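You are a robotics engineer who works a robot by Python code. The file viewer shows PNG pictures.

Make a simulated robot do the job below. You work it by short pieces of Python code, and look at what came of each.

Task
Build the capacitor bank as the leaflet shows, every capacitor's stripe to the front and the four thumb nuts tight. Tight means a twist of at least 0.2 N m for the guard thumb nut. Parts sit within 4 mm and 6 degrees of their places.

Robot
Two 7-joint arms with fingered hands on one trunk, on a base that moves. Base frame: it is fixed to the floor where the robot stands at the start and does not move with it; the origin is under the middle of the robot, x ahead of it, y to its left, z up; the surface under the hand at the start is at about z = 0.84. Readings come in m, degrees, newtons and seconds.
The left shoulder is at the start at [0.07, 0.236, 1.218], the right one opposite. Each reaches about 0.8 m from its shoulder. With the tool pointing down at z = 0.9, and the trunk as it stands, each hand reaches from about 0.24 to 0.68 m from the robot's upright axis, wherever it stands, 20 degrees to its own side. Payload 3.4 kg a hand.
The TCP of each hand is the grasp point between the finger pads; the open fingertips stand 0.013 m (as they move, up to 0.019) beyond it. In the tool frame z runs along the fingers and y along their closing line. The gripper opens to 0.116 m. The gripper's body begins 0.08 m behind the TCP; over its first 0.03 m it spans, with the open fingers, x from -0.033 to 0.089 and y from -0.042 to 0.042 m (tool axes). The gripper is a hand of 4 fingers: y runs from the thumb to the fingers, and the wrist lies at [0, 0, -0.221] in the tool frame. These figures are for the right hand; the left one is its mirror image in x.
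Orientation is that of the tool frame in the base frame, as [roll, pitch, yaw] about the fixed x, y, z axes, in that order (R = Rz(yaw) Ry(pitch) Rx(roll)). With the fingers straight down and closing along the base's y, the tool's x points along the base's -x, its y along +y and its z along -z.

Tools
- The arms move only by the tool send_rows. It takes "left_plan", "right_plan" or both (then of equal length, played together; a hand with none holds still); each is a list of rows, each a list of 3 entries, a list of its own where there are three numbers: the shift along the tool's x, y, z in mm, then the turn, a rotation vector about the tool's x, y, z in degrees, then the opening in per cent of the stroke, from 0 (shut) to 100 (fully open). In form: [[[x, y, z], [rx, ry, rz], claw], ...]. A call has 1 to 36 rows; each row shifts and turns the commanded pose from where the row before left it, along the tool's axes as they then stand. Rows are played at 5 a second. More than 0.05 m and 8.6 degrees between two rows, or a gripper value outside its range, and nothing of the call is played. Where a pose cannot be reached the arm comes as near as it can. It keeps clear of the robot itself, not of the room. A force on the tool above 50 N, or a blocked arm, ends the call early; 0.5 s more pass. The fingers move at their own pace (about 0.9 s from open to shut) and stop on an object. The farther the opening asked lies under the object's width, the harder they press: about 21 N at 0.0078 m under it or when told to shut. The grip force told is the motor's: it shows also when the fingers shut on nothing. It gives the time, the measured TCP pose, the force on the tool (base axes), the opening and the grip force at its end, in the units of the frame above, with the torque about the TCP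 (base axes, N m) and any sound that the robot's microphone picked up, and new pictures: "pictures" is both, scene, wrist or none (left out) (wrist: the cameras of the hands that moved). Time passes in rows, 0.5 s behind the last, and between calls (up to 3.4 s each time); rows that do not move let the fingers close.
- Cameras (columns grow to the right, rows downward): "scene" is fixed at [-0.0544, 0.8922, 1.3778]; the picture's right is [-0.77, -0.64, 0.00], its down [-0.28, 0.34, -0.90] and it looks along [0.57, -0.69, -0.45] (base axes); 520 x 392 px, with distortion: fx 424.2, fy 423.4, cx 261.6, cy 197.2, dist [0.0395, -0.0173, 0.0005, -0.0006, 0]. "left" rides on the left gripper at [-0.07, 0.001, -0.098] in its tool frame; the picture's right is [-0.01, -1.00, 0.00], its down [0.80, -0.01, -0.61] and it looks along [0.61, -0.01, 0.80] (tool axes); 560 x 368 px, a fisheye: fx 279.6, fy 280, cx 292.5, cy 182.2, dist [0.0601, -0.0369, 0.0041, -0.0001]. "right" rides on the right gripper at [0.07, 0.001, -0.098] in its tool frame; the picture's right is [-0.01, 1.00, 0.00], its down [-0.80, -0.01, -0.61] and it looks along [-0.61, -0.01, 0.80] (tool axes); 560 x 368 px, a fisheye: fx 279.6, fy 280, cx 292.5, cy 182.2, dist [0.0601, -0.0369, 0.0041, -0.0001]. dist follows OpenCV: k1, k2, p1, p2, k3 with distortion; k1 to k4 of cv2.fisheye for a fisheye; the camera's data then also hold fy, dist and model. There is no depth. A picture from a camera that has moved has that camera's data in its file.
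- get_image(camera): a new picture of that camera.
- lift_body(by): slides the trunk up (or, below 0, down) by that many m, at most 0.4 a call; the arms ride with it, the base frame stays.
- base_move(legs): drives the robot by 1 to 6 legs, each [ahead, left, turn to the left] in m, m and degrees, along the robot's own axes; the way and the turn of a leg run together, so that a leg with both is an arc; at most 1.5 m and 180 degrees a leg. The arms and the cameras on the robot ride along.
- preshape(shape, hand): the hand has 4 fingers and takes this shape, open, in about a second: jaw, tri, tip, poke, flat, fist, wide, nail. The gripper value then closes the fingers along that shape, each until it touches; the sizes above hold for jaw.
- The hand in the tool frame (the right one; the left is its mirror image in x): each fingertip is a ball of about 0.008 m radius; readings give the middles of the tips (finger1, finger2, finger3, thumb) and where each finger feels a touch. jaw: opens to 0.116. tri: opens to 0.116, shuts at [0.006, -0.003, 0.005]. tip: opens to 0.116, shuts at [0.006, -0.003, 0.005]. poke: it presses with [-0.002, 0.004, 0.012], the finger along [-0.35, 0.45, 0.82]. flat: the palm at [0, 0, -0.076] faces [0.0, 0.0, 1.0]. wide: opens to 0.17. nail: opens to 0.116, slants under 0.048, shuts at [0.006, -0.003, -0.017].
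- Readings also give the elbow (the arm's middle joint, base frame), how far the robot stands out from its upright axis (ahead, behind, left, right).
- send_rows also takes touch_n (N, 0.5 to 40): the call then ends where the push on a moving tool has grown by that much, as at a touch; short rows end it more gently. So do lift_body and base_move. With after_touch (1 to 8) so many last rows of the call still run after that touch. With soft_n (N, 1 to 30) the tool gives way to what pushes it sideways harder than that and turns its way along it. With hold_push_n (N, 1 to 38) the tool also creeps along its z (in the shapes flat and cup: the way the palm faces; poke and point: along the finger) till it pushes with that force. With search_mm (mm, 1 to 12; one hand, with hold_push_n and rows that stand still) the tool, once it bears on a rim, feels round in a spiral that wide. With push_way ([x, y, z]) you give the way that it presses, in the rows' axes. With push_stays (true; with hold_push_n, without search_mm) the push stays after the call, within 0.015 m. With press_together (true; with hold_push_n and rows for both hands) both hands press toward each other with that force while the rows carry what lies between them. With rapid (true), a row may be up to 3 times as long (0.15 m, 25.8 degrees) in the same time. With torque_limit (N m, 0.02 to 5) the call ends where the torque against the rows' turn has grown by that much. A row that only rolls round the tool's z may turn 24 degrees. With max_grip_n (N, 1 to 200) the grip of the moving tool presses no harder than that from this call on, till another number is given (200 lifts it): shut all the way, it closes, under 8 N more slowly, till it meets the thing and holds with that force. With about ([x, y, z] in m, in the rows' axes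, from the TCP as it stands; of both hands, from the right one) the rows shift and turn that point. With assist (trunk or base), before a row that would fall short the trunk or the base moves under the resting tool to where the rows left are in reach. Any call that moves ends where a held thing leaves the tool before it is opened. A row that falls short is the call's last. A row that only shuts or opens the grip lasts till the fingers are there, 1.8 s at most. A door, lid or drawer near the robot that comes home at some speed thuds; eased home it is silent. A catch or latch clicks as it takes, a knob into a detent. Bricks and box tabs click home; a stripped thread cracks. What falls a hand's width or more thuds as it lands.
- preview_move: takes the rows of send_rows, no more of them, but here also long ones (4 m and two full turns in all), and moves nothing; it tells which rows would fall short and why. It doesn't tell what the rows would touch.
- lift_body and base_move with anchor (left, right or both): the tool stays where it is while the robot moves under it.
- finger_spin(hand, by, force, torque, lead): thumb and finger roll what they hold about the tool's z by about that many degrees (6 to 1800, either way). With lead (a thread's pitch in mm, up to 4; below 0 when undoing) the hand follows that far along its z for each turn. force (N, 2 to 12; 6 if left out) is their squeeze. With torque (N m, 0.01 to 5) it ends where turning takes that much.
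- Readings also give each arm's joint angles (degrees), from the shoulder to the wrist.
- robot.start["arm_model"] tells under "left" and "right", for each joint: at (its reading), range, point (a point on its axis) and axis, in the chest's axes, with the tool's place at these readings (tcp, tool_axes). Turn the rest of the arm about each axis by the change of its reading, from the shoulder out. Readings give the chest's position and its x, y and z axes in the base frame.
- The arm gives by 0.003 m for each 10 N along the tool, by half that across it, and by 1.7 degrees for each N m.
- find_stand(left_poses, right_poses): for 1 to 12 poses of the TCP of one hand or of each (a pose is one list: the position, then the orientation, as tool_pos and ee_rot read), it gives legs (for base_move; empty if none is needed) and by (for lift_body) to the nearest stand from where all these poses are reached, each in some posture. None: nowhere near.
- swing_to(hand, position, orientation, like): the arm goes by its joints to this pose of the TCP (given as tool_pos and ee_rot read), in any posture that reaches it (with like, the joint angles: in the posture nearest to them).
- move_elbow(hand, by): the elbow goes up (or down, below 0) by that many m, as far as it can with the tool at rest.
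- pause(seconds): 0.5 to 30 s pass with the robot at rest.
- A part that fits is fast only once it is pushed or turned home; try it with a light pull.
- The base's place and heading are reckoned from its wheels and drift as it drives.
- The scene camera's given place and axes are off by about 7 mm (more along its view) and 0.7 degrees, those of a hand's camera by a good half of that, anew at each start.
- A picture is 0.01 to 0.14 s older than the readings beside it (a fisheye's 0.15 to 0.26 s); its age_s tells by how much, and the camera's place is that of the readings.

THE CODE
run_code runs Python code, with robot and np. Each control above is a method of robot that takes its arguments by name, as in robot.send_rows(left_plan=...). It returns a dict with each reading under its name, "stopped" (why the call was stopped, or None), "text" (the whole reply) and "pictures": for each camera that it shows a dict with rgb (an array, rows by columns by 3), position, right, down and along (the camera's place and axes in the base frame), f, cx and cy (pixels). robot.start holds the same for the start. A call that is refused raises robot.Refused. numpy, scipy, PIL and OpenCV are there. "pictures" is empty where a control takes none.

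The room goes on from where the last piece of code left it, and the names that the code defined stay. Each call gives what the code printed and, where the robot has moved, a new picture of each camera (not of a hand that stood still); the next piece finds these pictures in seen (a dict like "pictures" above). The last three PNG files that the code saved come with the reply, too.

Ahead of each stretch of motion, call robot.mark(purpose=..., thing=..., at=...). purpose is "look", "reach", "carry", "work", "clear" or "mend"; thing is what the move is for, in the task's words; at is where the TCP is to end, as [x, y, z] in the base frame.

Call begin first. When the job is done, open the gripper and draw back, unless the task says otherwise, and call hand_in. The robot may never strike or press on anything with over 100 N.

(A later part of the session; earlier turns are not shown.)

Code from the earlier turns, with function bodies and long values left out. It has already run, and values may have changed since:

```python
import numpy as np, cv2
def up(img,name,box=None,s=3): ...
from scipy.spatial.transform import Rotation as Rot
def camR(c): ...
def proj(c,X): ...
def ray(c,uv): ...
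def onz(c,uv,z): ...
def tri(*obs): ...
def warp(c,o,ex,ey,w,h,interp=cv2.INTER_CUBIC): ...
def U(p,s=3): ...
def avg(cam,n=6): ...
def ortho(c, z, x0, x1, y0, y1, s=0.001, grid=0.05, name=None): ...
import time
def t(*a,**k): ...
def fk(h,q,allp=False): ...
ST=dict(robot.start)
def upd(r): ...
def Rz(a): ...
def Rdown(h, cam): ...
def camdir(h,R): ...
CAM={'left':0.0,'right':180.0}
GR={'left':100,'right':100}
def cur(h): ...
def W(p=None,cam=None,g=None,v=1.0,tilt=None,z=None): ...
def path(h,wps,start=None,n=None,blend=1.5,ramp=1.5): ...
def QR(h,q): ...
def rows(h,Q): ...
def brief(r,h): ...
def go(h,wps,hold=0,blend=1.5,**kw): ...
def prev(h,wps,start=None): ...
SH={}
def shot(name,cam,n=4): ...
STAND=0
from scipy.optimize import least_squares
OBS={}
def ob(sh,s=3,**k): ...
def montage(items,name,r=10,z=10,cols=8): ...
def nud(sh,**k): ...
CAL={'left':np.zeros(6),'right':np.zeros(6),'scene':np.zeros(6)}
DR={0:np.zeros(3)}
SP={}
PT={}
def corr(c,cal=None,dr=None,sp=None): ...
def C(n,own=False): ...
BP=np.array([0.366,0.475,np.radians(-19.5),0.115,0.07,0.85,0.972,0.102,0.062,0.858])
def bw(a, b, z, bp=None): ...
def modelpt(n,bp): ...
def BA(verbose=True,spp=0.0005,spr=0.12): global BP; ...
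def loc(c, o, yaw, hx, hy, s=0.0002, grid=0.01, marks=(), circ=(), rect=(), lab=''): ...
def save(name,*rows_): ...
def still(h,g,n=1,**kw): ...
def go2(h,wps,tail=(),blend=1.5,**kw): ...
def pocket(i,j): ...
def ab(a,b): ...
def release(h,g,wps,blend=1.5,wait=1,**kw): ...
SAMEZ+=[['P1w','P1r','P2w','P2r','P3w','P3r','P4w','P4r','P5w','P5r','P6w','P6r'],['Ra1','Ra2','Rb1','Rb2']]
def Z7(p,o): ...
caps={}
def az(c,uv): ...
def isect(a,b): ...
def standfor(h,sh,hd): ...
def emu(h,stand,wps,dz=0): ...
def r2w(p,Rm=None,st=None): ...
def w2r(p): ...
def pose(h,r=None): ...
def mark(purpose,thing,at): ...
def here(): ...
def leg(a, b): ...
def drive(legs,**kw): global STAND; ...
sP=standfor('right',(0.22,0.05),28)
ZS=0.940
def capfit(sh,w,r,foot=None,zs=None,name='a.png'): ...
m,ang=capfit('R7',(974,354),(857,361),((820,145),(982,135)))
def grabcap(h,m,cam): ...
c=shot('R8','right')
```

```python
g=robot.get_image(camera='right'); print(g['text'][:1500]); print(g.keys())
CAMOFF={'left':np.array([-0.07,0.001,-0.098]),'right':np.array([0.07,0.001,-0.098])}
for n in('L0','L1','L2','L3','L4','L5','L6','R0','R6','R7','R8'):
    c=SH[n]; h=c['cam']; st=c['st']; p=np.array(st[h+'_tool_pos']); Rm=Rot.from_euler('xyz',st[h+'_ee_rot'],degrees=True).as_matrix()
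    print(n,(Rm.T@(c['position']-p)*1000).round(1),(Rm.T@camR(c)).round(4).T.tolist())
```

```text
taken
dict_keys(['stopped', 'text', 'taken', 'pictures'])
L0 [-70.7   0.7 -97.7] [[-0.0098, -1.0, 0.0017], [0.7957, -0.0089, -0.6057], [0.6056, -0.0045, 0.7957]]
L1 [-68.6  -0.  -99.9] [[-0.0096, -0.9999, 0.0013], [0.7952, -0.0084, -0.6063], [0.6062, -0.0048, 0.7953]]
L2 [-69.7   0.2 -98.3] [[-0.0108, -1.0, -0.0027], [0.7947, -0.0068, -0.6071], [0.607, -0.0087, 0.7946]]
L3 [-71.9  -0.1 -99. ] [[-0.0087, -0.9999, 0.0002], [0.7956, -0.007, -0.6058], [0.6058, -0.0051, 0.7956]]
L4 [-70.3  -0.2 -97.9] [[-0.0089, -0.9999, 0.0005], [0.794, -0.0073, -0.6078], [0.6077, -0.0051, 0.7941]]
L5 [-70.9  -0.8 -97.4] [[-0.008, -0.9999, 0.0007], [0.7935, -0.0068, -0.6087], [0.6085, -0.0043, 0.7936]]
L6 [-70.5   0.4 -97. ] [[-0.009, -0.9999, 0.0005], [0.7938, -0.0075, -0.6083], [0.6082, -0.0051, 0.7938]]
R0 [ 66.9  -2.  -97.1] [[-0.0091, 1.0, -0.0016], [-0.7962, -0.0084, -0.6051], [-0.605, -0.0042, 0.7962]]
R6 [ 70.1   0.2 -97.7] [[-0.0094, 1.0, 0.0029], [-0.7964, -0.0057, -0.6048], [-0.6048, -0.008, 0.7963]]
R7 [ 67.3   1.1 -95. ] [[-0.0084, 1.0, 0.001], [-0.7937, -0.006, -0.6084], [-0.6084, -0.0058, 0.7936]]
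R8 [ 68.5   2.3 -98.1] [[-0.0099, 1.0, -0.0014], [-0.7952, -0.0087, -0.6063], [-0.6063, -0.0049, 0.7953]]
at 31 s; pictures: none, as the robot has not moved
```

```python
def orth(M): u,_,vt=np.linalg.svd(M); return u@vt
MNT={'left':orth(np.array([[-0.0093,-1,0],[0.7947,-0.0074,-0.607],[0.607,-0.0056,0.7947]]).T),'right':orth(np.array([[-0.0093,1,0],[-0.7947,-0.0074,-0.607],[-0.607,-0.0056,0.7947]]).T)}
CAMOFF={'left':np.array([-0.0702,0.0006,-0.098]),'right':np.array([0.0702,0.0006,-0.098])}
def rdpose(h,st): return np.array(st[h+'_tool_pos'],float),Rot.from_euler('xyz',st[h+'_ee_rot'],degrees=True).as_matrix()
def mixR(A,B,w): return A@Rot.from_rotvec(w*Rot.from_matrix(A.T@B).as_rotvec()).as_matrix()
def setcam(c,p,Rm):
    h=c['cam']; c['tp'],c['tR']=p.copy(),Rm.copy(); c['position']=p+Rm@CAMOFF[h]; c['right'],c['down'],c['along']=(Rm@MNT[h]).T
for n,c in SH.items():
    h=c['cam']
    if h=='scene' or 'tp' in c: continue
    p,Rm=rdpose(h,c['st']); Rc=orth(camR(c))@MNT[h].T; Rf=mixR(Rm,Rc,.5); pc=c['position']-Rf@CAMOFF[h]; setcam(c,(p+pc)/2,Rf)
SIG2=0.0009**2
EST={'left':[*rdpose('left',ST),np.full(3,SIG2),False],'right':[SH['R8']['tp'].copy(),SH['R8']['tR'].copy(),np.full(3,SIG2/2),True]}
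def fuse(h,z):
    e=EST[h]; k=e[2]/(e[2]+SIG2); e[0]=e[0]+k*(z-e[0]); e[2]=e[2]*(1-k)
def after(h,r,dp=None,free=(0,0,0)):
    p,Rm=rdpose(h,r); e=EST[h]
    if dp is None: EST[h]=[p,Rm,np.full(3,SIG2),False]; return
    e[0]=e[0]+dp; e[2]=e[2]+(0.00015+min(np.linalg.norm(dp),0.2)*0.002)**2+np.array(free)*1.0; e[1]=Rm; e[3]=False
    if np.abs((p-e[0])*(1-np.array(free))).max()>0.0035: print('   !! reading off the plan by',((p-e[0])*1000).round(1)); e[2]=e[2]+1
    fuse(h,p)
def pose(h,r=None): return r2w(EST[h][0],EST[h][1])
def shot(name,cam,n=4):
    ims=[robot.get_image(camera=cam) for _ in range(n)]
    c=dict(ims[-1]['pictures'][cam]); c['rgb']=np.mean([i['pictures'][cam]['rgb'].astype(np.float32) for i in ims],0).round().astype(np.uint8)
    c['cam']=cam; c['stand']=STAND; c['st']=dict(ST); SH[name]=c
    if cam!='scene':
        e=EST[cam]
        if not e[3]:
            e[1]=mixR(e[1],orth(camR(c))@MNT[cam].T,.5); fuse(cam,c['position']-e[1]@CAMOFF[cam]); e[3]=True
        setcam(c,e[0],e[1])
    return c
def adopt(n):
    c=SH[n]; sp=SP.get(n)
    if sp is None: return
    h=c['cam']; Rm=Rot.from_rotvec(sp[3:]).as_matrix()@c['tR']; p=c['position']+sp[:3]-Rm@CAMOFF[h]
    EST[h][0],EST[h][1]=p,Rm; EST[h][2]=np.full(3,0.0003**2)
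def send(h,rw,Q=None,**kw):
    e=EST[h]; Rm=e[1].copy(); dp=np.zeros(3)
    for a,b,g in rw: dp+=Rm@np.array(a)/1000; Rm=Rm@Rot.from_rotvec(b,degrees=True).as_matrix()
    r=upd(robot.send_rows(**{h+'_plan':rw},**kw)); GR[h]=rw[-1][2]
    if Q is not None: CAM[h]=Q[-1,3]
    if any(k in kw for k in('soft_n','search_mm','assist')): after(h,r)
    elif r['stopped'] or 'hold_push_n' in kw: after(h,r,dp,(0,0,1))
    else: after(h,r,dp)
    brief(r,h); return r
def go2(h,wps,tail=(),blend=1.5,**kw):
    Q=path(h,wps,blend=blend); rw=rows(h,Q)+[[[0,0,0],[0,0,0],float(g)] for g in tail]; assert len(rw)<=36,len(rw)
    return send(h,rw,Q,**kw)
def release(h,g,wps,blend=1.5,wait=1,**kw):
    GR[h]=g; Q=path(h,wps,blend=blend); rw=[[[0,0,0],[0,0,0],float(g)]]*wait+rows(h,Q); assert len(rw)<=36,len(rw)
    return send(h,rw,Q,**kw)
def still(h,g,n=1,**kw): return send(h,[[[0,0,0],[0,0,0],float(g)]]*n,**kw)
_drive0=drive
def drive(legs,**kw):
    r=_drive0(legs,**kw)
    for h in EST: after(h,r)
    return r
MID=[]  # (shot, point names, tool-frame xy of their middle)
def BA(verbose=False,spp=0.0007,spr=0.06):
    global BP
    from collections import Counter
    from scipy.sparse import lil_matrix
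    cnt=Counter(n for s,n in OBS); midn=[n for s,ns,_ in MID for n in ns]
    names=[n for n in cnt if (cnt[n]>1 or n in midn) and modelpt(n,BP) is None]
    for n in names:
        if n not in PT:
            o=[(C(s),uv) for (s,m),uv in OBS.items() if m==n]; PT[n]=tri(*o)[0] if len(o)>1 else onz(*o[0],0.94)
    shots=sorted({s for s,n in OBS}); hs=[s for s in shots if SH[s]['cam']!='scene']; sts=[k for k in DR if k!=0 and any(SH[s]['stand']==k for s in hs)]
    x0=np.r_[CAL['left'],CAL['right'],CAL['scene'],BP,np.ravel([DR[k] for k in sts]),np.ravel([SP.get(s,np.zeros(6)) for s in hs]),np.ravel([PT[n] for n in names])]
    use={s:[n for (ss,n) in OBS if ss==s and (n in names or modelpt(n,BP) is not None)] for s in shots}
    UV={s:np.array([OBS[(s,n)] for n in use[s]]) for s in shots}; mp={n for n in cnt if modelpt(n,BP) is not None}
    def unpack(x):
        cal={'left':x[:6],'right':x[6:12],'scene':x[12:18]}; bp=x[18:28]; i=28
        dr={0:np.zeros(3)}
        for k in sts: dr[k]=x[i:i+3]; i+=3
        sp={}
        for s in hs: sp[s]=x[i:i+6]; i+=6
        return cal,bp,dr,sp,dict(zip(names,x[i:].reshape(-1,3)))
    def f(x,det=False):
        cal,bp,dr,sp,pt=unpack(x); res=[]; d={}; cs={}
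        for n in mp: pt[n]=modelpt(n,bp)
        for s in shots:
            c=cs[s]=corr(SH[s],cal[SH[s]['cam']],dr.get(SH[s]['stand']),sp.get(s))
            if not use[s]: continue
            e=proj(c,[pt[n] for n in use[s]])-UV[s]
            if det:
                for n,ee in zip(use[s],e): d[(s,n)]=ee
            e=e.ravel()/0.45; res.append(np.sign(e)*np.sqrt(8*(np.sqrt(1+e*e/4)-1)))
        for s,ns,xy in MID:
            h=SH[s]['cam']; c=cs[s]; Rc=camR(c)@Rot.from_rotvec(cal[h][3:]).as_matrix().T; Rt=Rc@MNT[h].T; tp=c['position']-Rc@cal[h][:3]-Rt@CAMOFF[h]
            e=(np.mean([pt[n] for n in ns],0)-tp-Rt@np.r_[xy,0.004])[:2]; res.append(e/0.0004)
            if det: d[(s,'mid mm')]=e*1000
        if det: return d
        for k in('left','right'): res+=[cal[k][:3]/0.003,cal[k][3:]/np.radians(0.3)]
        res+=[cal['scene'][:3]/np.array([.005,.005,.01]),cal['scene'][3:]/np.radians(0.6)]
        for s in hs: res+=[sp[s][:3]/spp,sp[s][3:]/np.radians(spr)]
        for k in sts: res+=[dr[k]/np.array([.03,.03,.05])]
        for g in SAMEZ:
            z=np.array([pt[n][2] for n in g if n in pt])
            if len(z)>1: res.append((z-z.mean())/0.0002)
        return np.concatenate(res)
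    f0=f(x0); J0=np.stack([f(x0+1e-5*np.eye(len(x0))[i]*1.0)-f0 for i in range(len(x0))],1)
    sol=least_squares(f,x0,x_scale=0.001,jac_sparsity=(J0!=0),diff_step=None,tr_solver='lsmr',tr_options=dict(atol=1e-10,btol=1e-10,maxiter=3000),max_nfev=25)
    cal,BP,dr,sp,pt=unpack(sol.x); CAL.update(cal); DR.update(dr); SP.update(sp); PT.update(pt)
    J=sol.jac.toarray(); sd=np.sqrt(np.diag(np.linalg.inv(J.T@J)))
    d=f(sol.x,True); print('rms px',np.sqrt(np.mean(np.array(list(d.values()))**2)).round(2),'big',[(k,v.round(1).tolist()) for k,v in d.items() if np.abs(v).max()>1.3 or k[1]=='mid mm'])
    for i,k in enumerate(('left','right','scene')): print(k,(CAL[k][:3]*1000).round(1),np.degrees(CAL[k][3:]).round(2),'+-',(sd[6*i:6*i+3]*1000).round(1),np.degrees(sd[6*i+3:6*i+6]).round(2))
    print('BP',BP[:2].round(4),np.degrees(BP[2]).round(2),BP[3:].round(4),'+-',(sd[18:28]*1000).round(1))
    print('stands',{k:np.r_[DR[k][:2]*1000,np.degrees(DR[k][2])].round(2).tolist() for k in sts})
    print({s:np.r_[SP[s][:3]*1000,np.degrees(SP[s][3:])].round(2).tolist() for s in (hs if verbose else [s for s in SH if s in hs][-3:])})
    if verbose: print({n:PT[n].round(4).tolist() for n in names})
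ob('L2',A2w=(789,691),A2r=(993,692)); ob('R8',2,C2r=(533,448),C2w=(684,448),n3=(220,45),scr3=(1015,407))
SAMEZ[2]+=['A2w','A2r','C2w','C2r','B2w','B2r','D2w','D2r','E2w','E2r','F2w','F2r']
MID+=[('L2',['A2w','A2r'],(0.0004,0.0004)),('R8',['C2w','C2r'],(0.0039,-0.0003))]
t0=time.time(); BA(True); print(time.time()-t0)
```

```text
rms px 0.36 big [(('L1', 'n4'), [0.1, 1.4]), (('L4', 'rbBL'), [1.4, 0.2]), (('L6', 'rbBR'), [-0.4, -1.4]), (('L6', 'rtFR'), [-0.0, 1.3]), (('L6', 'fFL'), [0.4, 1.6]), (('L2', 'mid mm'), [0.1, -0.2]), (('R8', 'mid mm'), [0.1, -0.1])]
left [-2.7 -1.4 -2.7] [-0.2   0.13 -0.05] +- [0.4 1.3 1.6] [0.05 0.06 0.07]
right [-3.7  1.   2.7] [-0.09 -0.09  0.05] +- [0.4 1.3 1.6] [0.1  0.09 0.07]
scene [-9.6 -1.8  2.5] [-0.31 -0.62 -0.75] +- [1.5 2.1 1.6] [0.07 0.09 0.07]
BP [0.3718 0.4761] -19.05 [0.1153 0.07   0.8481 0.9729 0.1033 0.0669 0.855 ] +- [0.4 0.4 1.6 0.2 0.2 2.  2.  0.2 0.2 2. ]
stands {1: [-1.27, 0.28, -0.07]}
{'L0': [0.26, -0.04, 0.73, -0.02, -0.01, -0.0], 'L1': [0.1, -0.02, -0.45, -0.0, -0.03, 0.03], 'L2': [-0.21, -0.17, -0.07, -0.04, -0.01, -0.0], 'L3': [-0.29, 0.68, 0.68, -0.0, 0.02, -0.04], 'L4': [-0.18, -0.54, -0.65, -0.0, -0.02, -0.01], 'L5': [-0.33, 0.37, -0.65, 0.06, -0.05, 0.01], 'L6': [0.12, -0.89, 0.48, -0.05, 0.02, 0.01], 'R0': [0.49, -0.38, 0.28, -0.02, -0.01, -0.03], 'R6': [0.3, 0.61, 0.22, 0.03, -0.01, 0.03], 'R7': [0.22, -0.2, 0.16, -0.01, -0.01, 0.01], 'R8': [-0.64, 0.48, -0.75, 0.02, 0.03, -0.01]}
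{'Aw': [0.4222, 0.1883, 0.9404], 'Ar': [0.4194, 0.2124, 0.9404], 'b1': [0.5014, 0.1345, 0.8559], 'b2': [0.5147, 0.2036, 0.8559], 'b3': [0.5278, 0.2724, 0.8559], 'r2': [0.566, 0.1936, 0.8559], 'r3': [0.5791, 0.2622, 0.856], 'c2': [0.6061, 0.1546, 0.8555], 'c3': [0.6184, 0.2239, 0.8555], 'c5': [0.649, 0.1468, 0.8556], 'c6': [0.6609, 0.2162, 0.8556], 'scr1': [0.4723, 0.0616, 0.8425], 'trayNL': [0.5125, 0.3105, 0.8394], 'gh': [0.4132, 0.0876, 0.8407], 'sp1': [0.5629, -0.0355, 0.948], 'sp2': [0.552, -0.0948, 0.9481], 'sp3': [0.5405, -0.1539, 0.9481], 'scr3': [0.5067, -0.2416, 0.8426], 'leafL': [0.706, 0.2023, 0.8395], 'r1': [0.5527, 0.1242, 0.856], 'c1': [0.5939, 0.0854, 0.8556], 'c4': [0.6364, 0.0778, 0.8555], 'n1': [0.5068, 0.3601, 0.8525], 'n2': [0.5937, 0.3337, 0.8526], 'n3': [0.1753, -0.1743, 0.8525], 'P1w': [0.4154, 0.5346, 0.9519], 'P1r': [0.4387, 0.5271, 0.9518], 'Ra1': [0.7947, 0.4001, 0.8466], 'Ra2': [0.8158, 0.3893, 0.8465], 'n4': [0.8998, 0.2222, 0.8525], 'sp4': [0.5294, -0.2133, 0.948], 'Rb1': [0.8955, 0.3342, 0.8465], 'Rb2': [0.8997, 0.308, 0.8465], 'Cw': [0.3042, -0.2059, 0.9404], 'Cr': [0.2805, -0.2121, 0.9404], 'A2w': [0.4223, 0.1892, 0.9404], 'A2r': [0.4198, 0.2133, 0.9404], 'C2r': [0.2807, -0.2113, 0.9404], 'C2w': [0.3041, -0.2056, 0.9404]}
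3.2896900177001953
at 31 s; pictures: none, as the robot has not moved
```

```python
def leg(a,b):
    th=np.radians(b[2]-a[2]); d=Rz(-a[2])[:2,:2]@(np.array(b[:2])-np.array(a[:2]))
    if abs(th)>1e-3: d=np.linalg.solve(np.array([[np.sin(th),np.cos(th)-1],[1-np.cos(th),np.sin(th)]])/th,d)
    return [round(float(d[0]),4),round(float(d[1]),4),round(float(b[2]-a[2]),2)]
def here():
    p=np.array(ST['chest position']); ax=np.array(ST['chest axes']); hd=ST['robot x, y, heading'][2]
    return np.r_[r2w([*((np.array(ST['robot x, y, heading'][:2])+p[:2]-0.0035*ax[0][:2])/2),0])[:2],hd+np.degrees(DR[STAND][2])]
adopt('R8'); zpick=cur('right')[2]; print(zpick)
pk=pocket(1,0)
mark('carry','capacitor 2 to the back middle pocket',[*pk,0.919])
r=go2('right',[W(z=.97),W([.42,-.10,1.06],135)],blend=2)
print(here(),leg(here(),sP))
r=drive([leg(here(),sP)])
print(here(),sP,cur('right'))
c=shot('R9','right'); up(c['rgb'],'a.png')
```

```text
0.9058386867526865
right t 33.2 stop None pos [ 0.4199 -0.0993  1.0602] cam 134.7 tilt [0.21 0.21] F [0.3, 0.2, -2.4] T [0.01, 0.02, 0.03] w 0.035 gf 14.8 q [92.6, 73.7, -81.3, 113.5, 95.5, -99.9, -4.1]
    right_touch: [[0.0158, 0.0219, 0.0042], [-0.0152, 0.0161, 0.0044], [-0.0137, -0.0167, 0.0032], [0.0178, -0.0219, 0.0042]] | right joints allow a turn about the tool's z of: [170.0, -160.0]
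[-0.00507016  0.21661804  0.23366295] [0.0533, -0.0032, 27.77]
stand 2 [0.0499, 0.2287, 27.8] stop None t 36.0 chest [0.0516, 0.2301, 1.2193]
[]
[ 0.047951    0.22879011 27.73366295] [ 0.04692891  0.22639557 28.        ] [5.69149406e-01 1.46812262e-01 1.06160000e+00 1.62633663e+02
 8.95440289e-02 2.86324758e-01 0.00000000e+00]
at 36 s; pictures: scene, right, left, a.png
```

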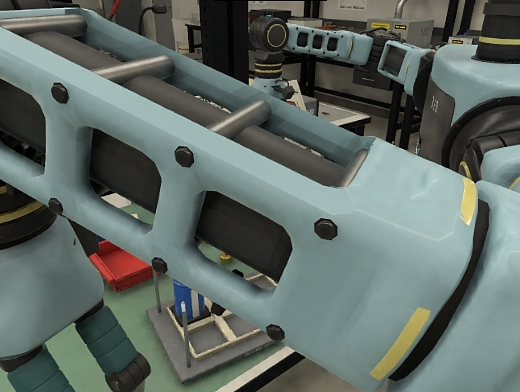

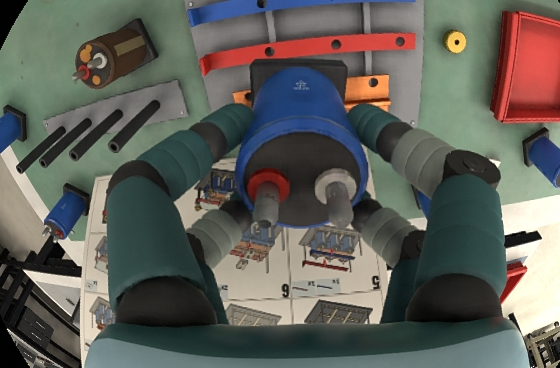

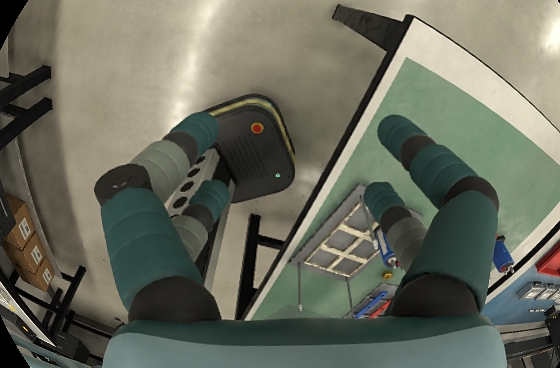

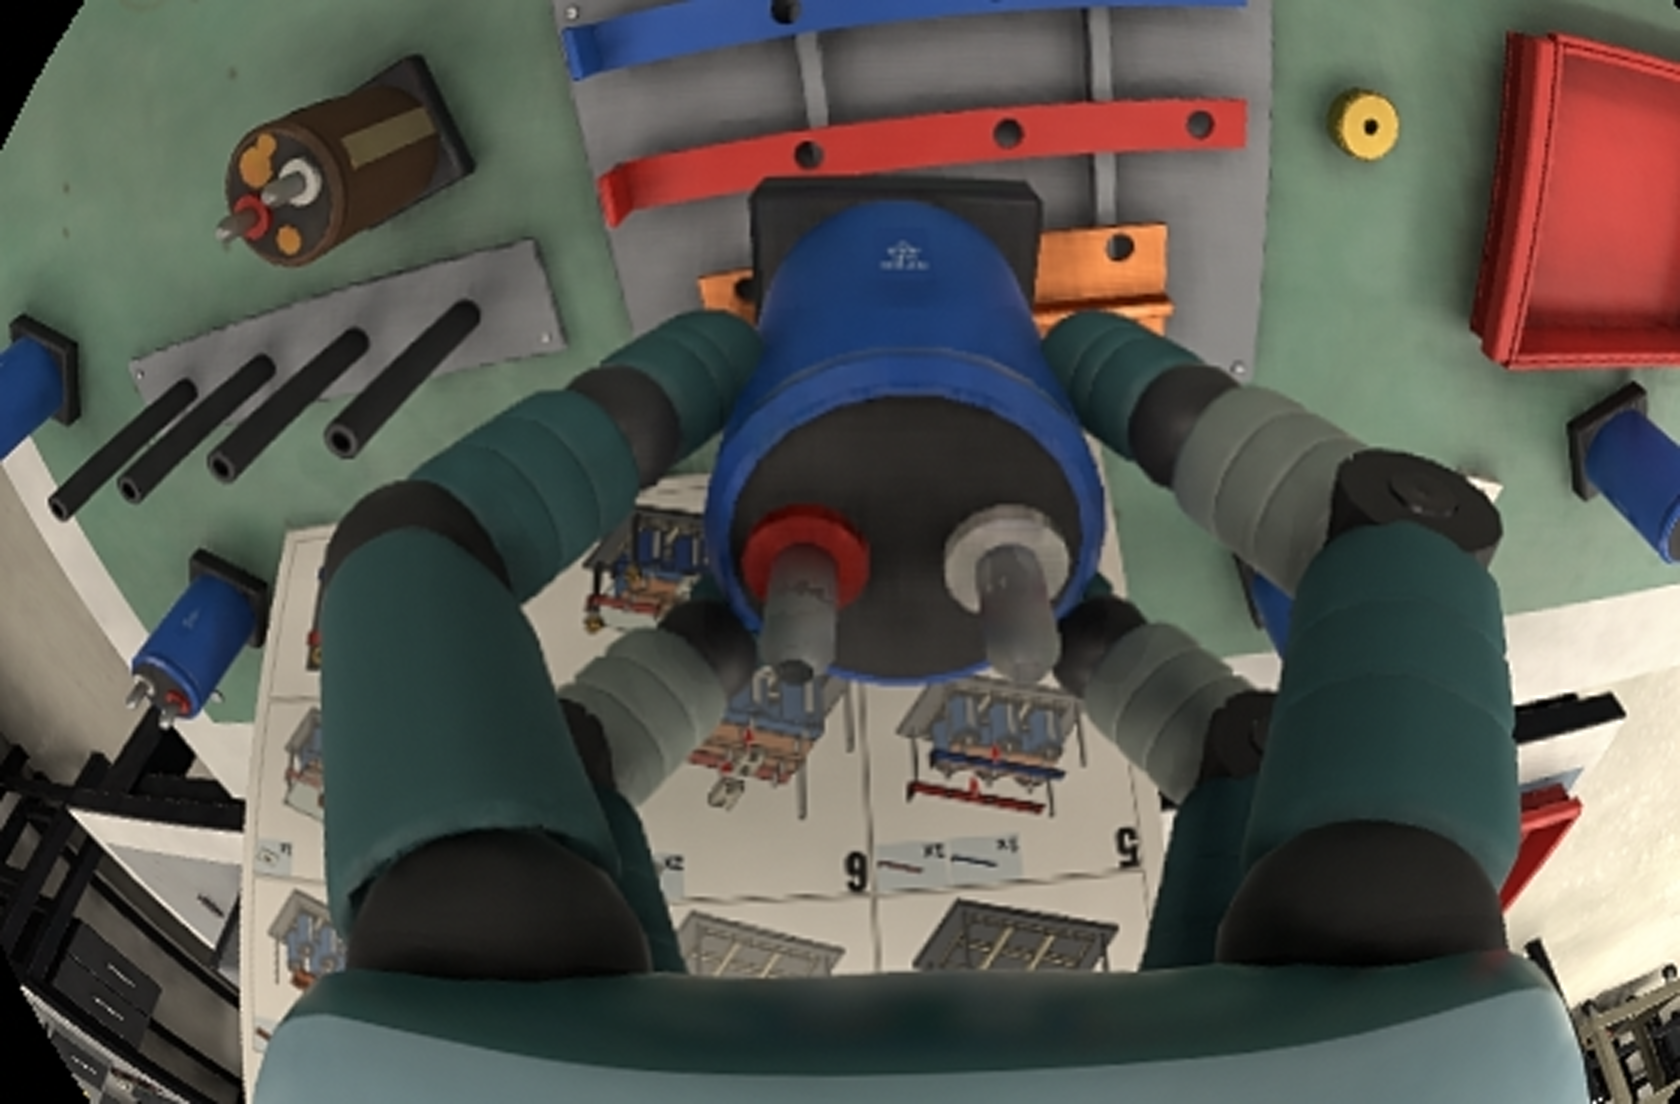

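```python
shot('L9','left')
ob('R9',r1=(808,155),r2=(1009,132),r3=(1200,124),c3=(1120,246),n2=(1371,127),scr1=(571,13),sp1=(341,438),sp2=(220,466),sp3=(129,486),sp4=(59,506),scr3=(139,374),Dw=(133,703),Dr=(166,720))
ob('R6',Dw=(104,562),Dr=(129,581)); ob('R7',Dw=(1636,746))
BA(); adopt('R9'); print(PT['Dw'],PT['Dr'])
yaw=np.degrees(BP[2]); pk=pocket(1,0); cam=yaw+270
def inhand(h,r=None):
    t=np.array((r or ST)[h+'_fingertips']); pos=t[t[:,0]>0]; neg=t[t[:,0]<0]
    yp=np.ptp(pos[:,1])/2; yn=np.ptp(neg[:,1])/2; return np.array([(yp**2-yn**2)/(4*0.0191),t[:,1].mean(),0])
off=inhand('right'); print(off)
tg=pk-(Rdown('right',cam)@off)[:2]
r=go2('right',[W([.51,.33,1.06],215),W([*tg,1.06],cam),W(z=.94,v=.7)],blend=2)
c=shot('R10','right'); up(c['rgb'],'a.png')
```

```text
rms px 0.36 big [(('L0', 'Aw'), [-1.4, 0.4]), (('L1', 'n4'), [0.1, 1.4]), (('L4', 'rbBL'), [1.4, 0.2]), (('L6', 'rbBR'), [-0.4, -1.4]), (('L6', 'fFL'), [0.4, 1.6]), (('L2', 'mid mm'), [0.2, -0.2]), (('R8', 'mid mm'), [0.1, -0.1])]
left [-2.7 -1.5 -2.8] [-0.22  0.12 -0.04] +- [0.4 1.3 1.6] [0.05 0.06 0.07]
right [-3.5  0.7  2.4] [-0.17 -0.16  0.03] +- [0.4 1.3 1.6] [0.09 0.08 0.07]
scene [-9.5 -1.5  2.2] [-0.29 -0.63 -0.73] +- [1.5 2.1 1.6] [0.07 0.09 0.07]
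BP [0.3718 0.4762] -19.06 [0.1154 0.07   0.8479 0.9729 0.1034 0.067  0.8549] +- [0.4 0.4 1.6 0.2 0.2 2.  2.  0.2 0.2 2. ]
stands {1: [-1.26, 0.37, -0.06], 2: [0.69, 2.18, 0.03]}
{'R7': [0.25, -0.07, 0.11, -0.01, -0.0, 0.04], 'R8': [-0.65, 0.24, -0.73, 0.01, 0.03, -0.03], 'R9': [0.0, 0.0, 0.2, -0.02, 0.01, -0.0]}
[ 0.64080745 -0.30533124  0.94006794] [ 0.65657454 -0.28571474  0.94013106]
[ 0.00450998 -0.000525    0.        ]
right t 41.0 stop None pos [0.4048 0.4698 0.9406] cam 250.8 tilt [0. 0.] F [0.0, 0.0, -2.8] T [0.02, 0.01, -0.02] w 0.0342 gf 15.1 q [83.7, 9.0, -92.4, 88.6, 83.8, -86.3, -52.7]
    right_touch: [[0.0168, 0.0214, 0.0036], [-0.0147, 0.0146, 0.0044], [-0.0154, -0.0163, 0.0045], [0.0172, -0.0215, 0.0037]] | right joints allow a turn about the tool's z of: [240.0, -120.0]
at 41 s; pictures: scene, right, a.png
```

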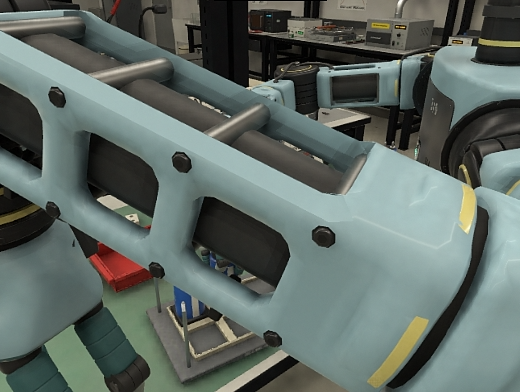

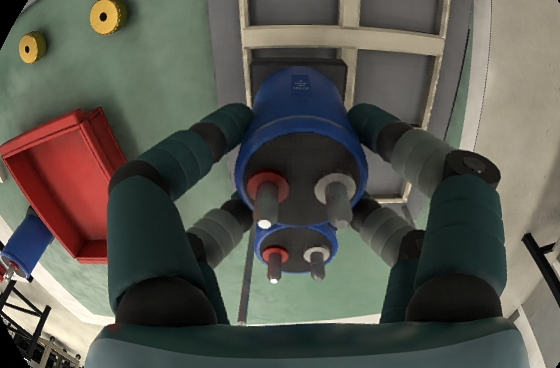

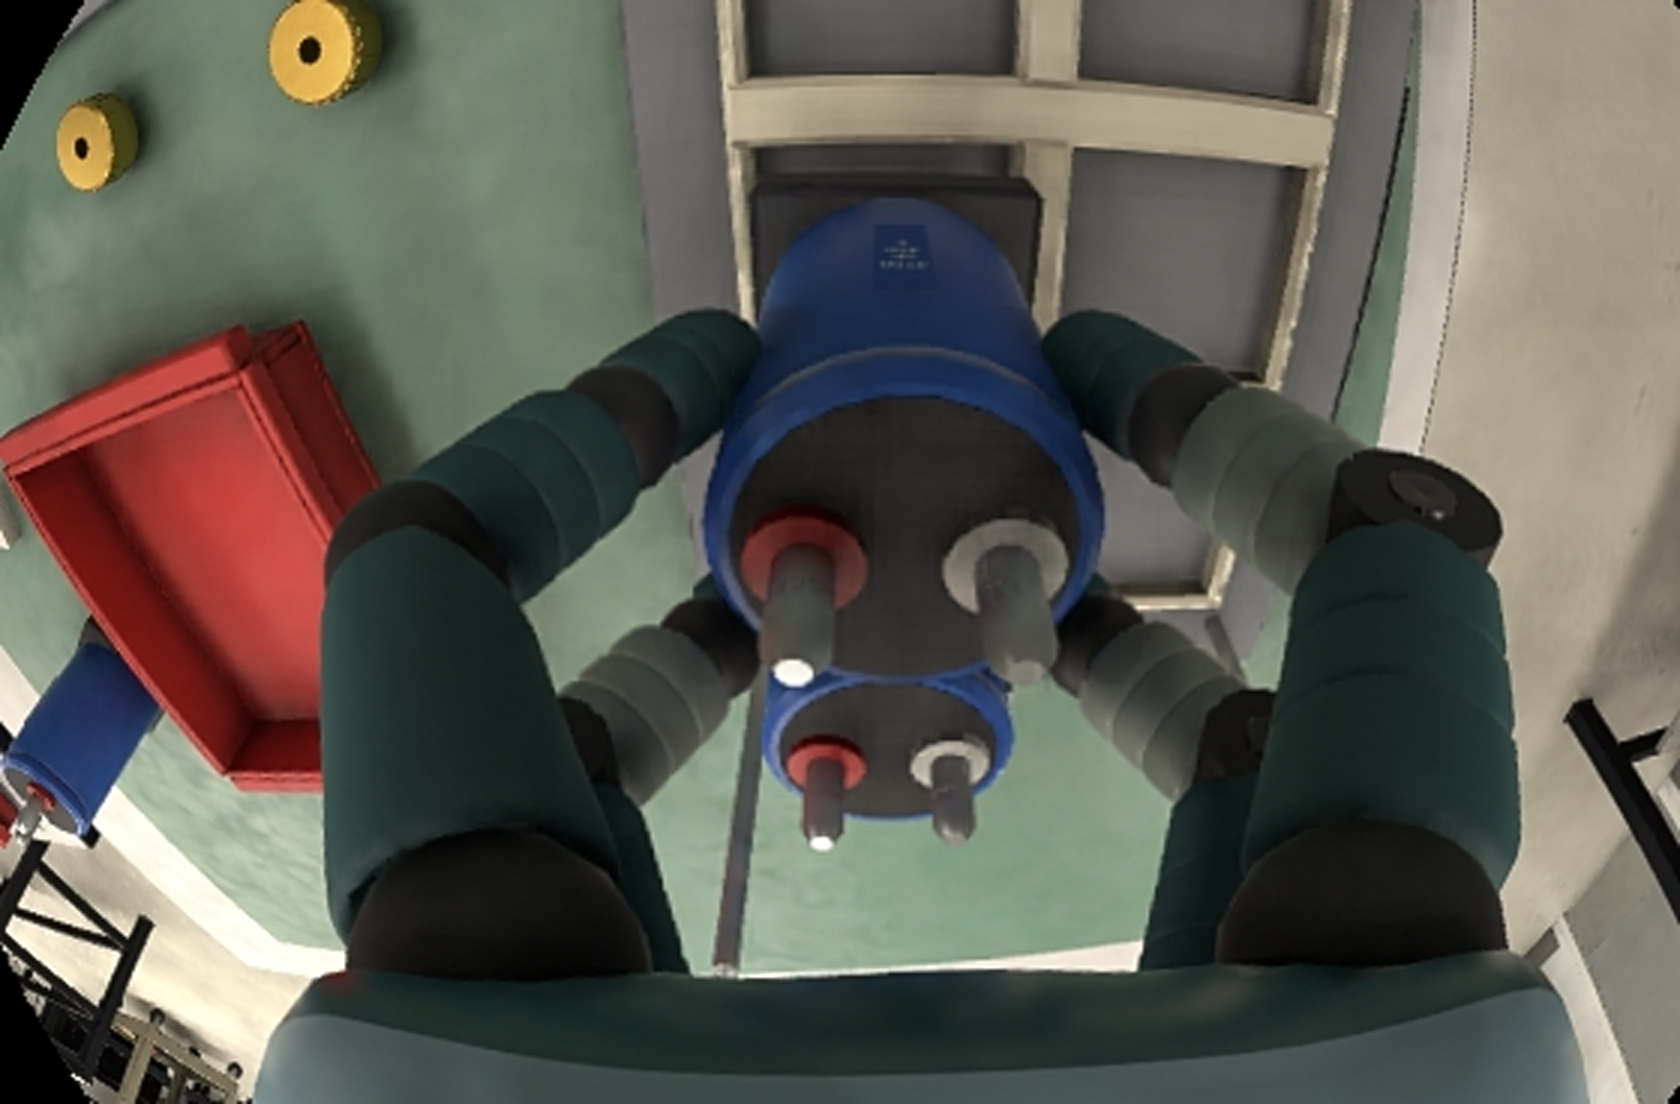

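```python
ob('R10',n1=(310,51),n2=(81,148),P1r=(822,843),P1w=(955,840),fFL=(1220,609),rbFL=(1213,621))
BA(); adopt('R10')
def hovercheck(sh,h,pk,zpick,name='a.png'):
    yaw=np.degrees(BP[2]); p=cur(h); zb=p[2]-zpick+ZS-0.102; c=C(sh,1)
    save(name,[loc(c,[*pk,BP[9]],yaw,.045,.045,0.00013,rect=[(0,0,.029,.029)],lab='frame'),loc(c,[*pk,zb],yaw,.045,.045,0.00013,rect=[(0,0,.0255,.0275)],lab='foot %.4f'%zb)])
    q=pose(h); ax=q[0]+q[1]@(inhand(h)+[0,0,.004]); d=Rz(-yaw)[:2,:2]@(ax[:2]-pk); print('axis off a,b mm',(d*1000).round(1),'cam',p[3]-yaw)
hovercheck('R10','right',pocket(1,0),zpick)
```

```text
rms px 0.36 big [(('L0', 'Aw'), [-1.3, 0.4]), (('L1', 'n4'), [0.1, 1.5]), (('L4', 'rbBL'), [1.3, 0.2]), (('L6', 'rbBR'), [-0.4, -1.5]), (('L6', 'fFL'), [0.4, 1.6]), (('R6', 'P1r'), [1.8, 0.2]), (('L2', 'mid mm'), [0.3, -0.1]), (('R8', 'mid mm'), [0.2, -0.1])]
left [-2.7 -1.3 -2.7] [-0.21  0.15 -0.08] +- [0.4 1.2 1.6] [0.05 0.06 0.07]
right [-3.5  1.   2.9] [-0.2  -0.13  0.  ] +- [0.4 1.3 1.6] [0.09 0.08 0.07]
scene [-8.9 -2.2  2.5] [-0.32 -0.67 -0.75] +- [1.4 2.1 1.6] [0.07 0.09 0.07]
BP [0.3718 0.476 ] -19.0 [0.1153 0.07   0.8481 0.9731 0.1033 0.0669 0.8551] +- [0.4 0.4 1.5 0.2 0.1 2.  2.  0.2 0.2 2. ]
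stands {1: [-1.29, 0.4, -0.04], 2: [-0.2, 3.24, 0.05]}
{'R8': [-0.57, 0.42, -0.76, 0.01, 0.02, -0.02], 'R9': [0.32, -0.75, 0.28, -0.06, -0.01, -0.01], 'R10': [-0.32, 0.75, -0.55, 0.03, 0.0, 0.01]}
axis off a,b mm [-1.9  1.4] cam 269.81930756396935
at 41 s; pictures: a.png
```

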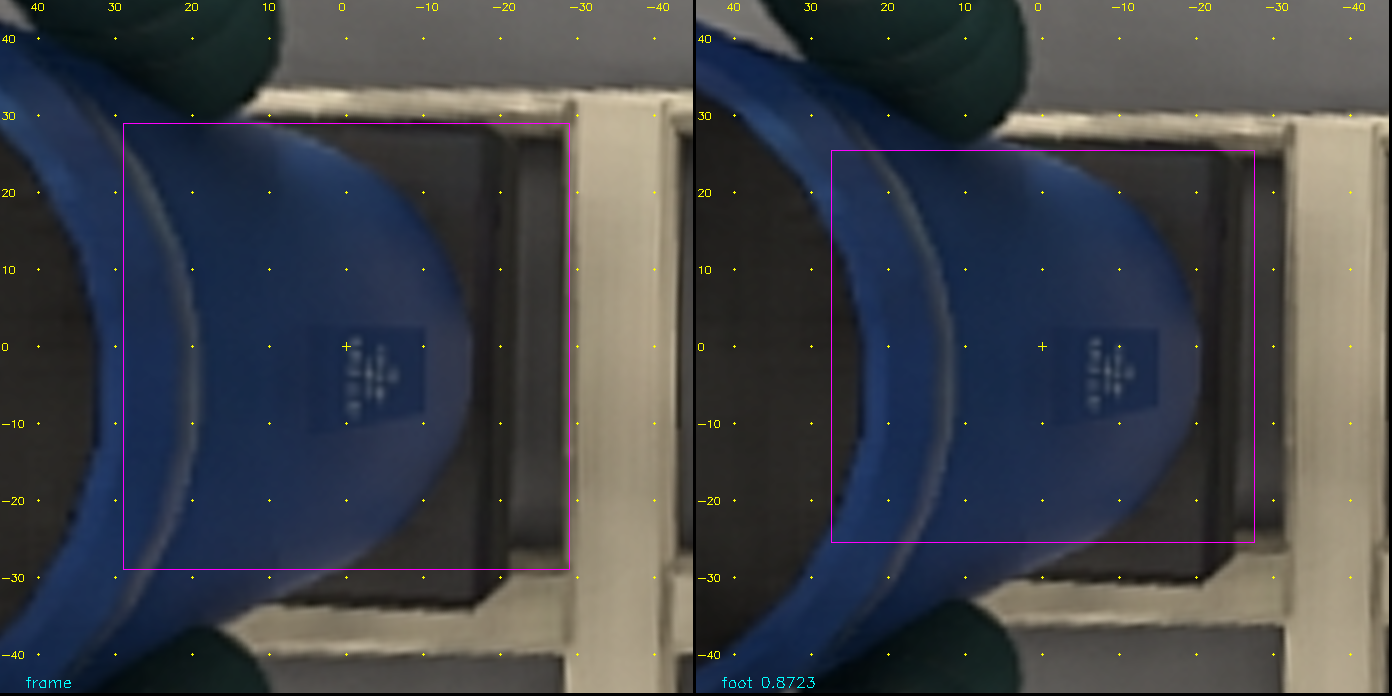

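```python
def seatcap(h,da,db,zpick,dyaw=0):
    p=cur(h); tgt=p[:2]+ab(da,db)
    r=go2(h,[W([*tgt,zpick+0.024],p[3]+dyaw,v=.15),W(z=zpick+0.006,v=.08)],touch_n=4,blend=1)
    print('rise',round(cur(h)[2]-zpick,4)); return r
r=seatcap('right',0.0018,-0.0017,zpick)
c=shot('R11','right'); up(c['rgb'],'a.png',(140,0,480,200),4)
```

```text
right t 42.9 stop stopped in row 6 (right hand): the force on the tool changed by as much as was asked; the commanded pose now lies on the row's line, as far along as the tool got pos [0.4049 0.4696 0.9253] cam 250.9 tilt [ 0.09 -0.03] F [0.6, 0.1, -2.1] T [0.13, -0.07, 0.05] w 0.0342 gf 15.1 q [82.1, 9.6, -93.5, 88.9, 82.1, -84.9, -52.8]
    right_touch: [[0.0169, 0.0214, 0.0038], [-0.016, 0.0152, 0.004], [-0.015, -0.0157, 0.0044], [0.0165, -0.0218, 0.0036]] | right joints allow a turn about the tool's z of: [230.0, -120.0] | stopped in row 6 (right hand): the force on the tool changed by as much as was asked; the commanded pose now lies on the row's line, as far along as the tool got
rise 0.0195
at 43 s; pictures: scene, right, a.png
```

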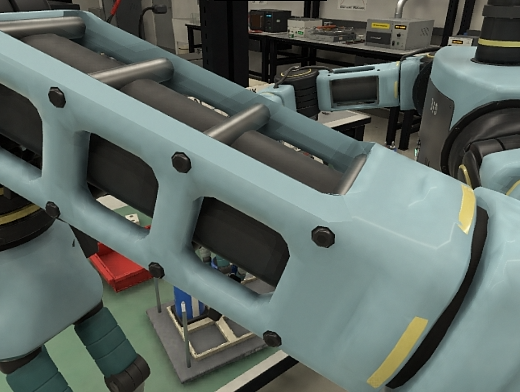

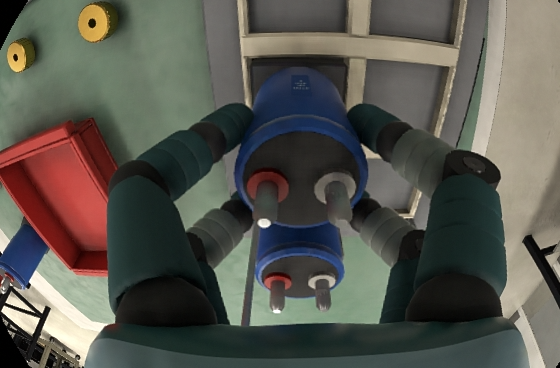

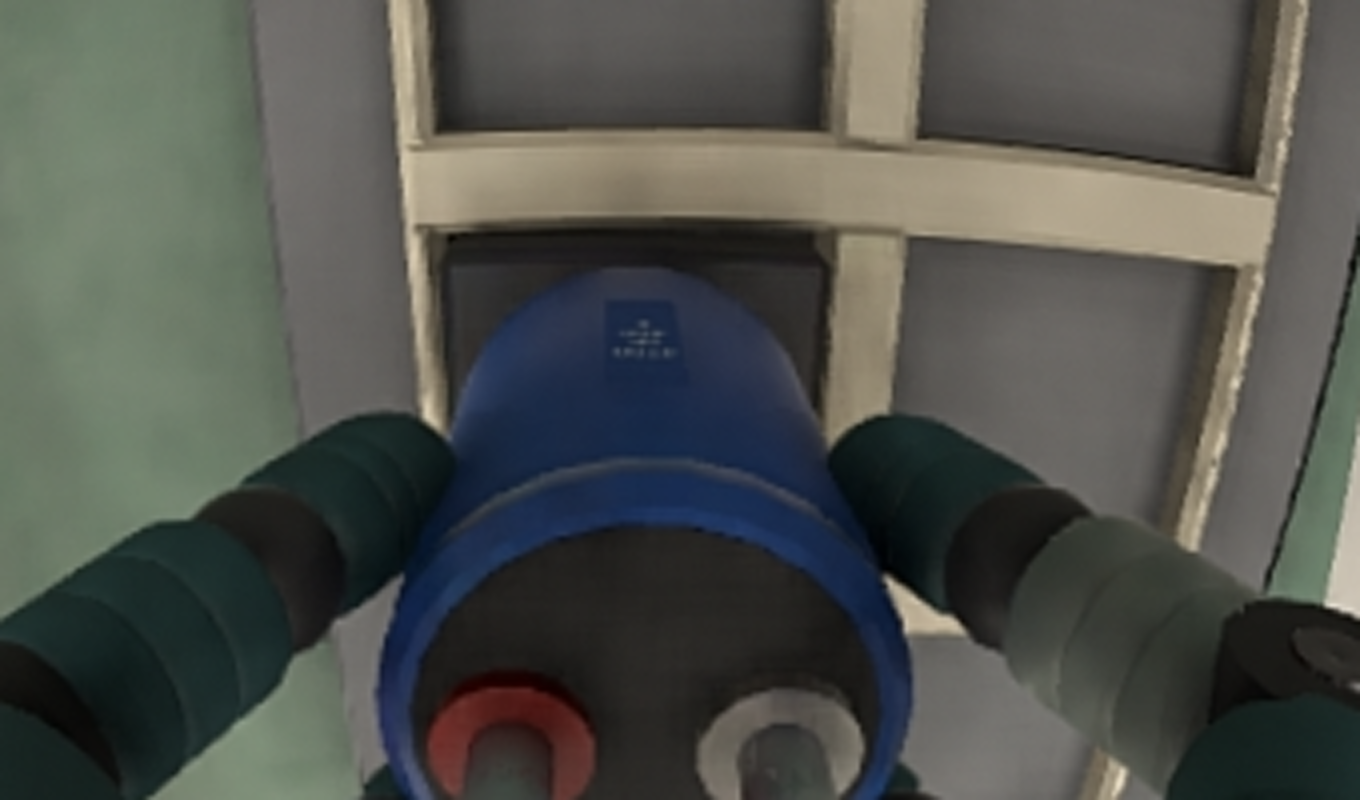

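```python
ob('R11',1,n1=(92,22),n2=(16,57.5),P1r=(275,310),P1w=(323,308))
montage([(SH['R11'],OBS[('R11',n)],n,proj(C('R11'),PT[n])) for n in('n1','n2','P1r','P1w')],'b.png',cols=4)
hovercheck('R11','right',pocket(1,0),zpick)
print(rdpose('right',ST)[0],EST['right'])
```

```text
axis off a,b mm [ 0.1 -0.5] cam 269.9013169011235
[0.4051 0.4661 0.9253] [array([0.40543776, 0.46570179, 0.92510987]), array([[-3.28097750e-01, -9.44643679e-01,  4.31335729e-04],
       [-9.44642239e-01,  3.28098006e-01,  1.65502121e-03],
       [-1.70492571e-03,  1.35550786e-04, -9.99998537e-01]]), array([9.99948309e-08, 9.99948309e-08, 4.04999836e-07]), True]
at 43 s; pictures: b.png, a.png
```

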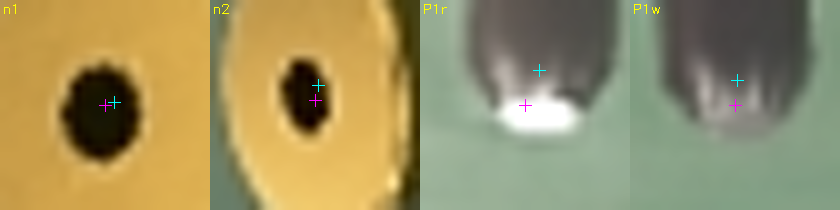

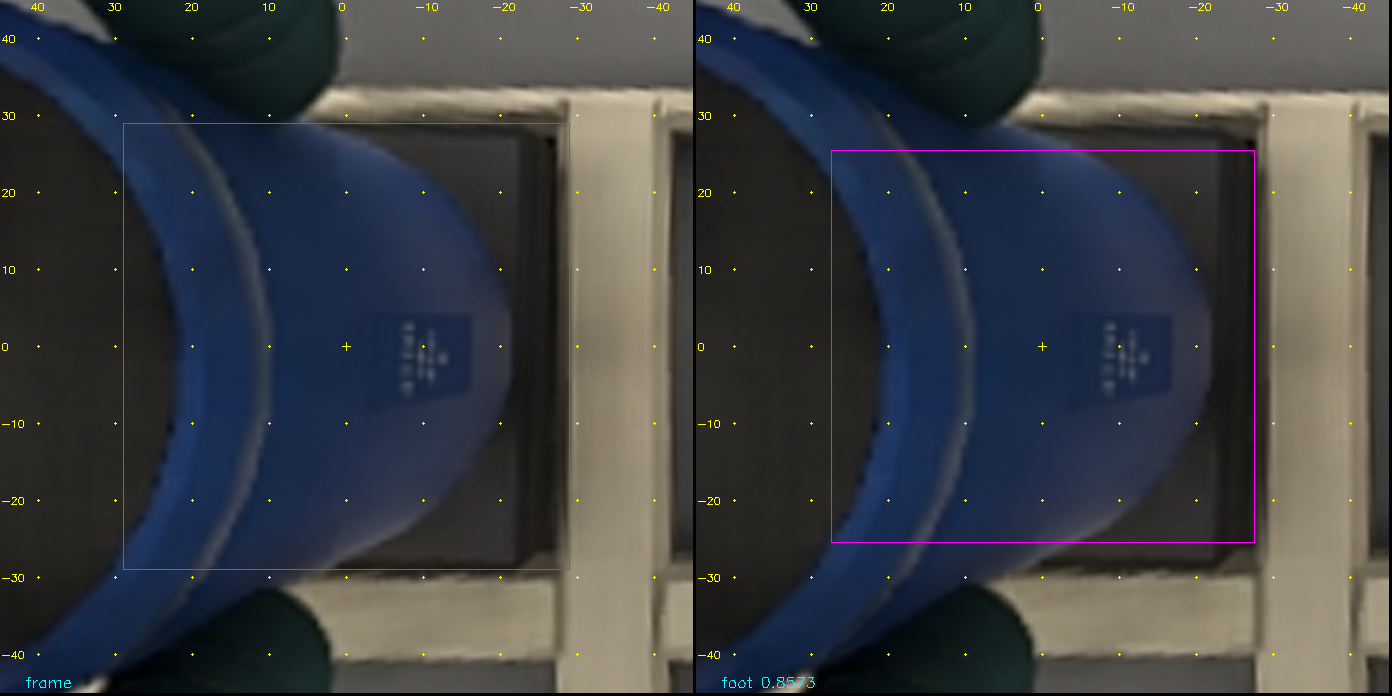

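```python
r=upd(robot.pause(seconds=0.5)); print(r['text'])
```

```text
t: 43.4
left_tool_pos: [0.1749, 0.838, 1.1379]
left_ee_rot: [-179.8, 0.0, -80.6]
left_ft_force: [0.1, -0.4, 0.1]
left_mean force: [-0.21, 0.07, 0.22]
left_wrist_torque: [0.0, -0.03, 0.03]
left_grip_width: 0.0677
left_grip_force: 0.0
left_shape: jaw
left_fingertips: [[-0.0189, 0.0434, 0.005], [0.0182, 0.0417, 0.0054], [0.0192, -0.0426, 0.0052], [-0.0194, -0.0416, 0.0041]]
left_joint angles: [-16.6, 97.7, 36.3, 96.2, -80.2, 108.0, -7.5]
left_elbow: [-0.0969, 0.7226, 1.2621]
right_tool_pos: [0.4051, 0.466, 0.9254]
right_ee_rot: [-179.9, 0.2, -109.2]
right_ft_force: [0.3, 1.8, -3.3]
right_mean force: [0.44, 0.83, -2.67]
right_wrist_torque: [0.07, -0.02, 0.04]
right_grip_width: 0.0342
right_grip_force: 14.9
right_shape: jaw
right_fingertips: [[0.019, 0.0265, 0.0043], [-0.0189, 0.0177, 0.0038], [-0.0193, -0.019, 0.0032], [0.0192, -0.0272, 0.004]]
right_touch: [[0.0168, 0.0206, 0.0038], [-0.0145, 0.0142, 0.0039], [-0.0154, -0.0165, 0.0046], [0.0171, -0.0223, 0.0032]]
right_joint angles: [82.1, 9.6, -93.5, 88.9, 82.0, -84.8, -52.8]
right_elbow: [0.4679, 0.163, 1.1793]
trunk travel left (down, up): [-0.724, 0.216]
robot x, y, heading: [0.0499, 0.2287, 27.9]
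stands out: [0.486, 0.263, 0.573, 0.307]
chest position: [0.0507, 0.2316, 1.2168]
chest axes: [[0.8817, 0.4718, -0.0029], [-0.4718, 0.8817, -0.0019], [0.0017, 0.003, 1.0]]
at 43 s; pictures: scene
```

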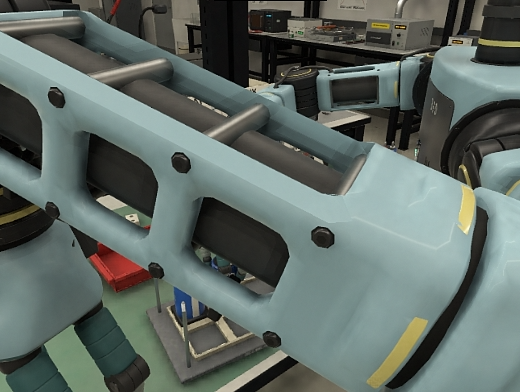

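```python
p=cur('right')
r=go2('right',[W([*(p[:2]+ab(0,.0007)),p[2]-.001],v=.08),W(z=zpick+0.007,v=.08)],touch_n=6,blend=.8)
print('rise',cur('right')[2]-zpick)
c=shot('R12','right'); up(c['rgb'],'a.png',(140,0,480,200),4)
```

```text
right t 45.1 stop stopped in row 5 (right hand): the force on the tool changed by as much as was asked; the commanded pose now lies on the row's line, as far along as the tool got pos [0.4053 0.4698 0.9172] cam 250.9 tilt [ 0.09 -0.03] F [0.1, -0.1, 0.0] T [0.03, 0.02, 0.01] w 0.0352 gf 14.9 q [81.3, 9.3, -93.8, 88.0, 81.5, -84.3, -53.2]
    right_touch: [[0.0176, 0.0218, 0.0042], [-0.0145, 0.0145, 0.0043], [-0.0159, -0.0169, 0.0036], [0.0169, -0.023, 0.0037]] | right joints allow a turn about the tool's z of: [230.0, -110.0] | stopped in row 5 (right hand): the force on the tool changed by as much as was asked; the commanded pose now lies on the row's line, as far along as the tool got
rise 0.011361309714000511
at 45 s; pictures: scene, right, a.png
```

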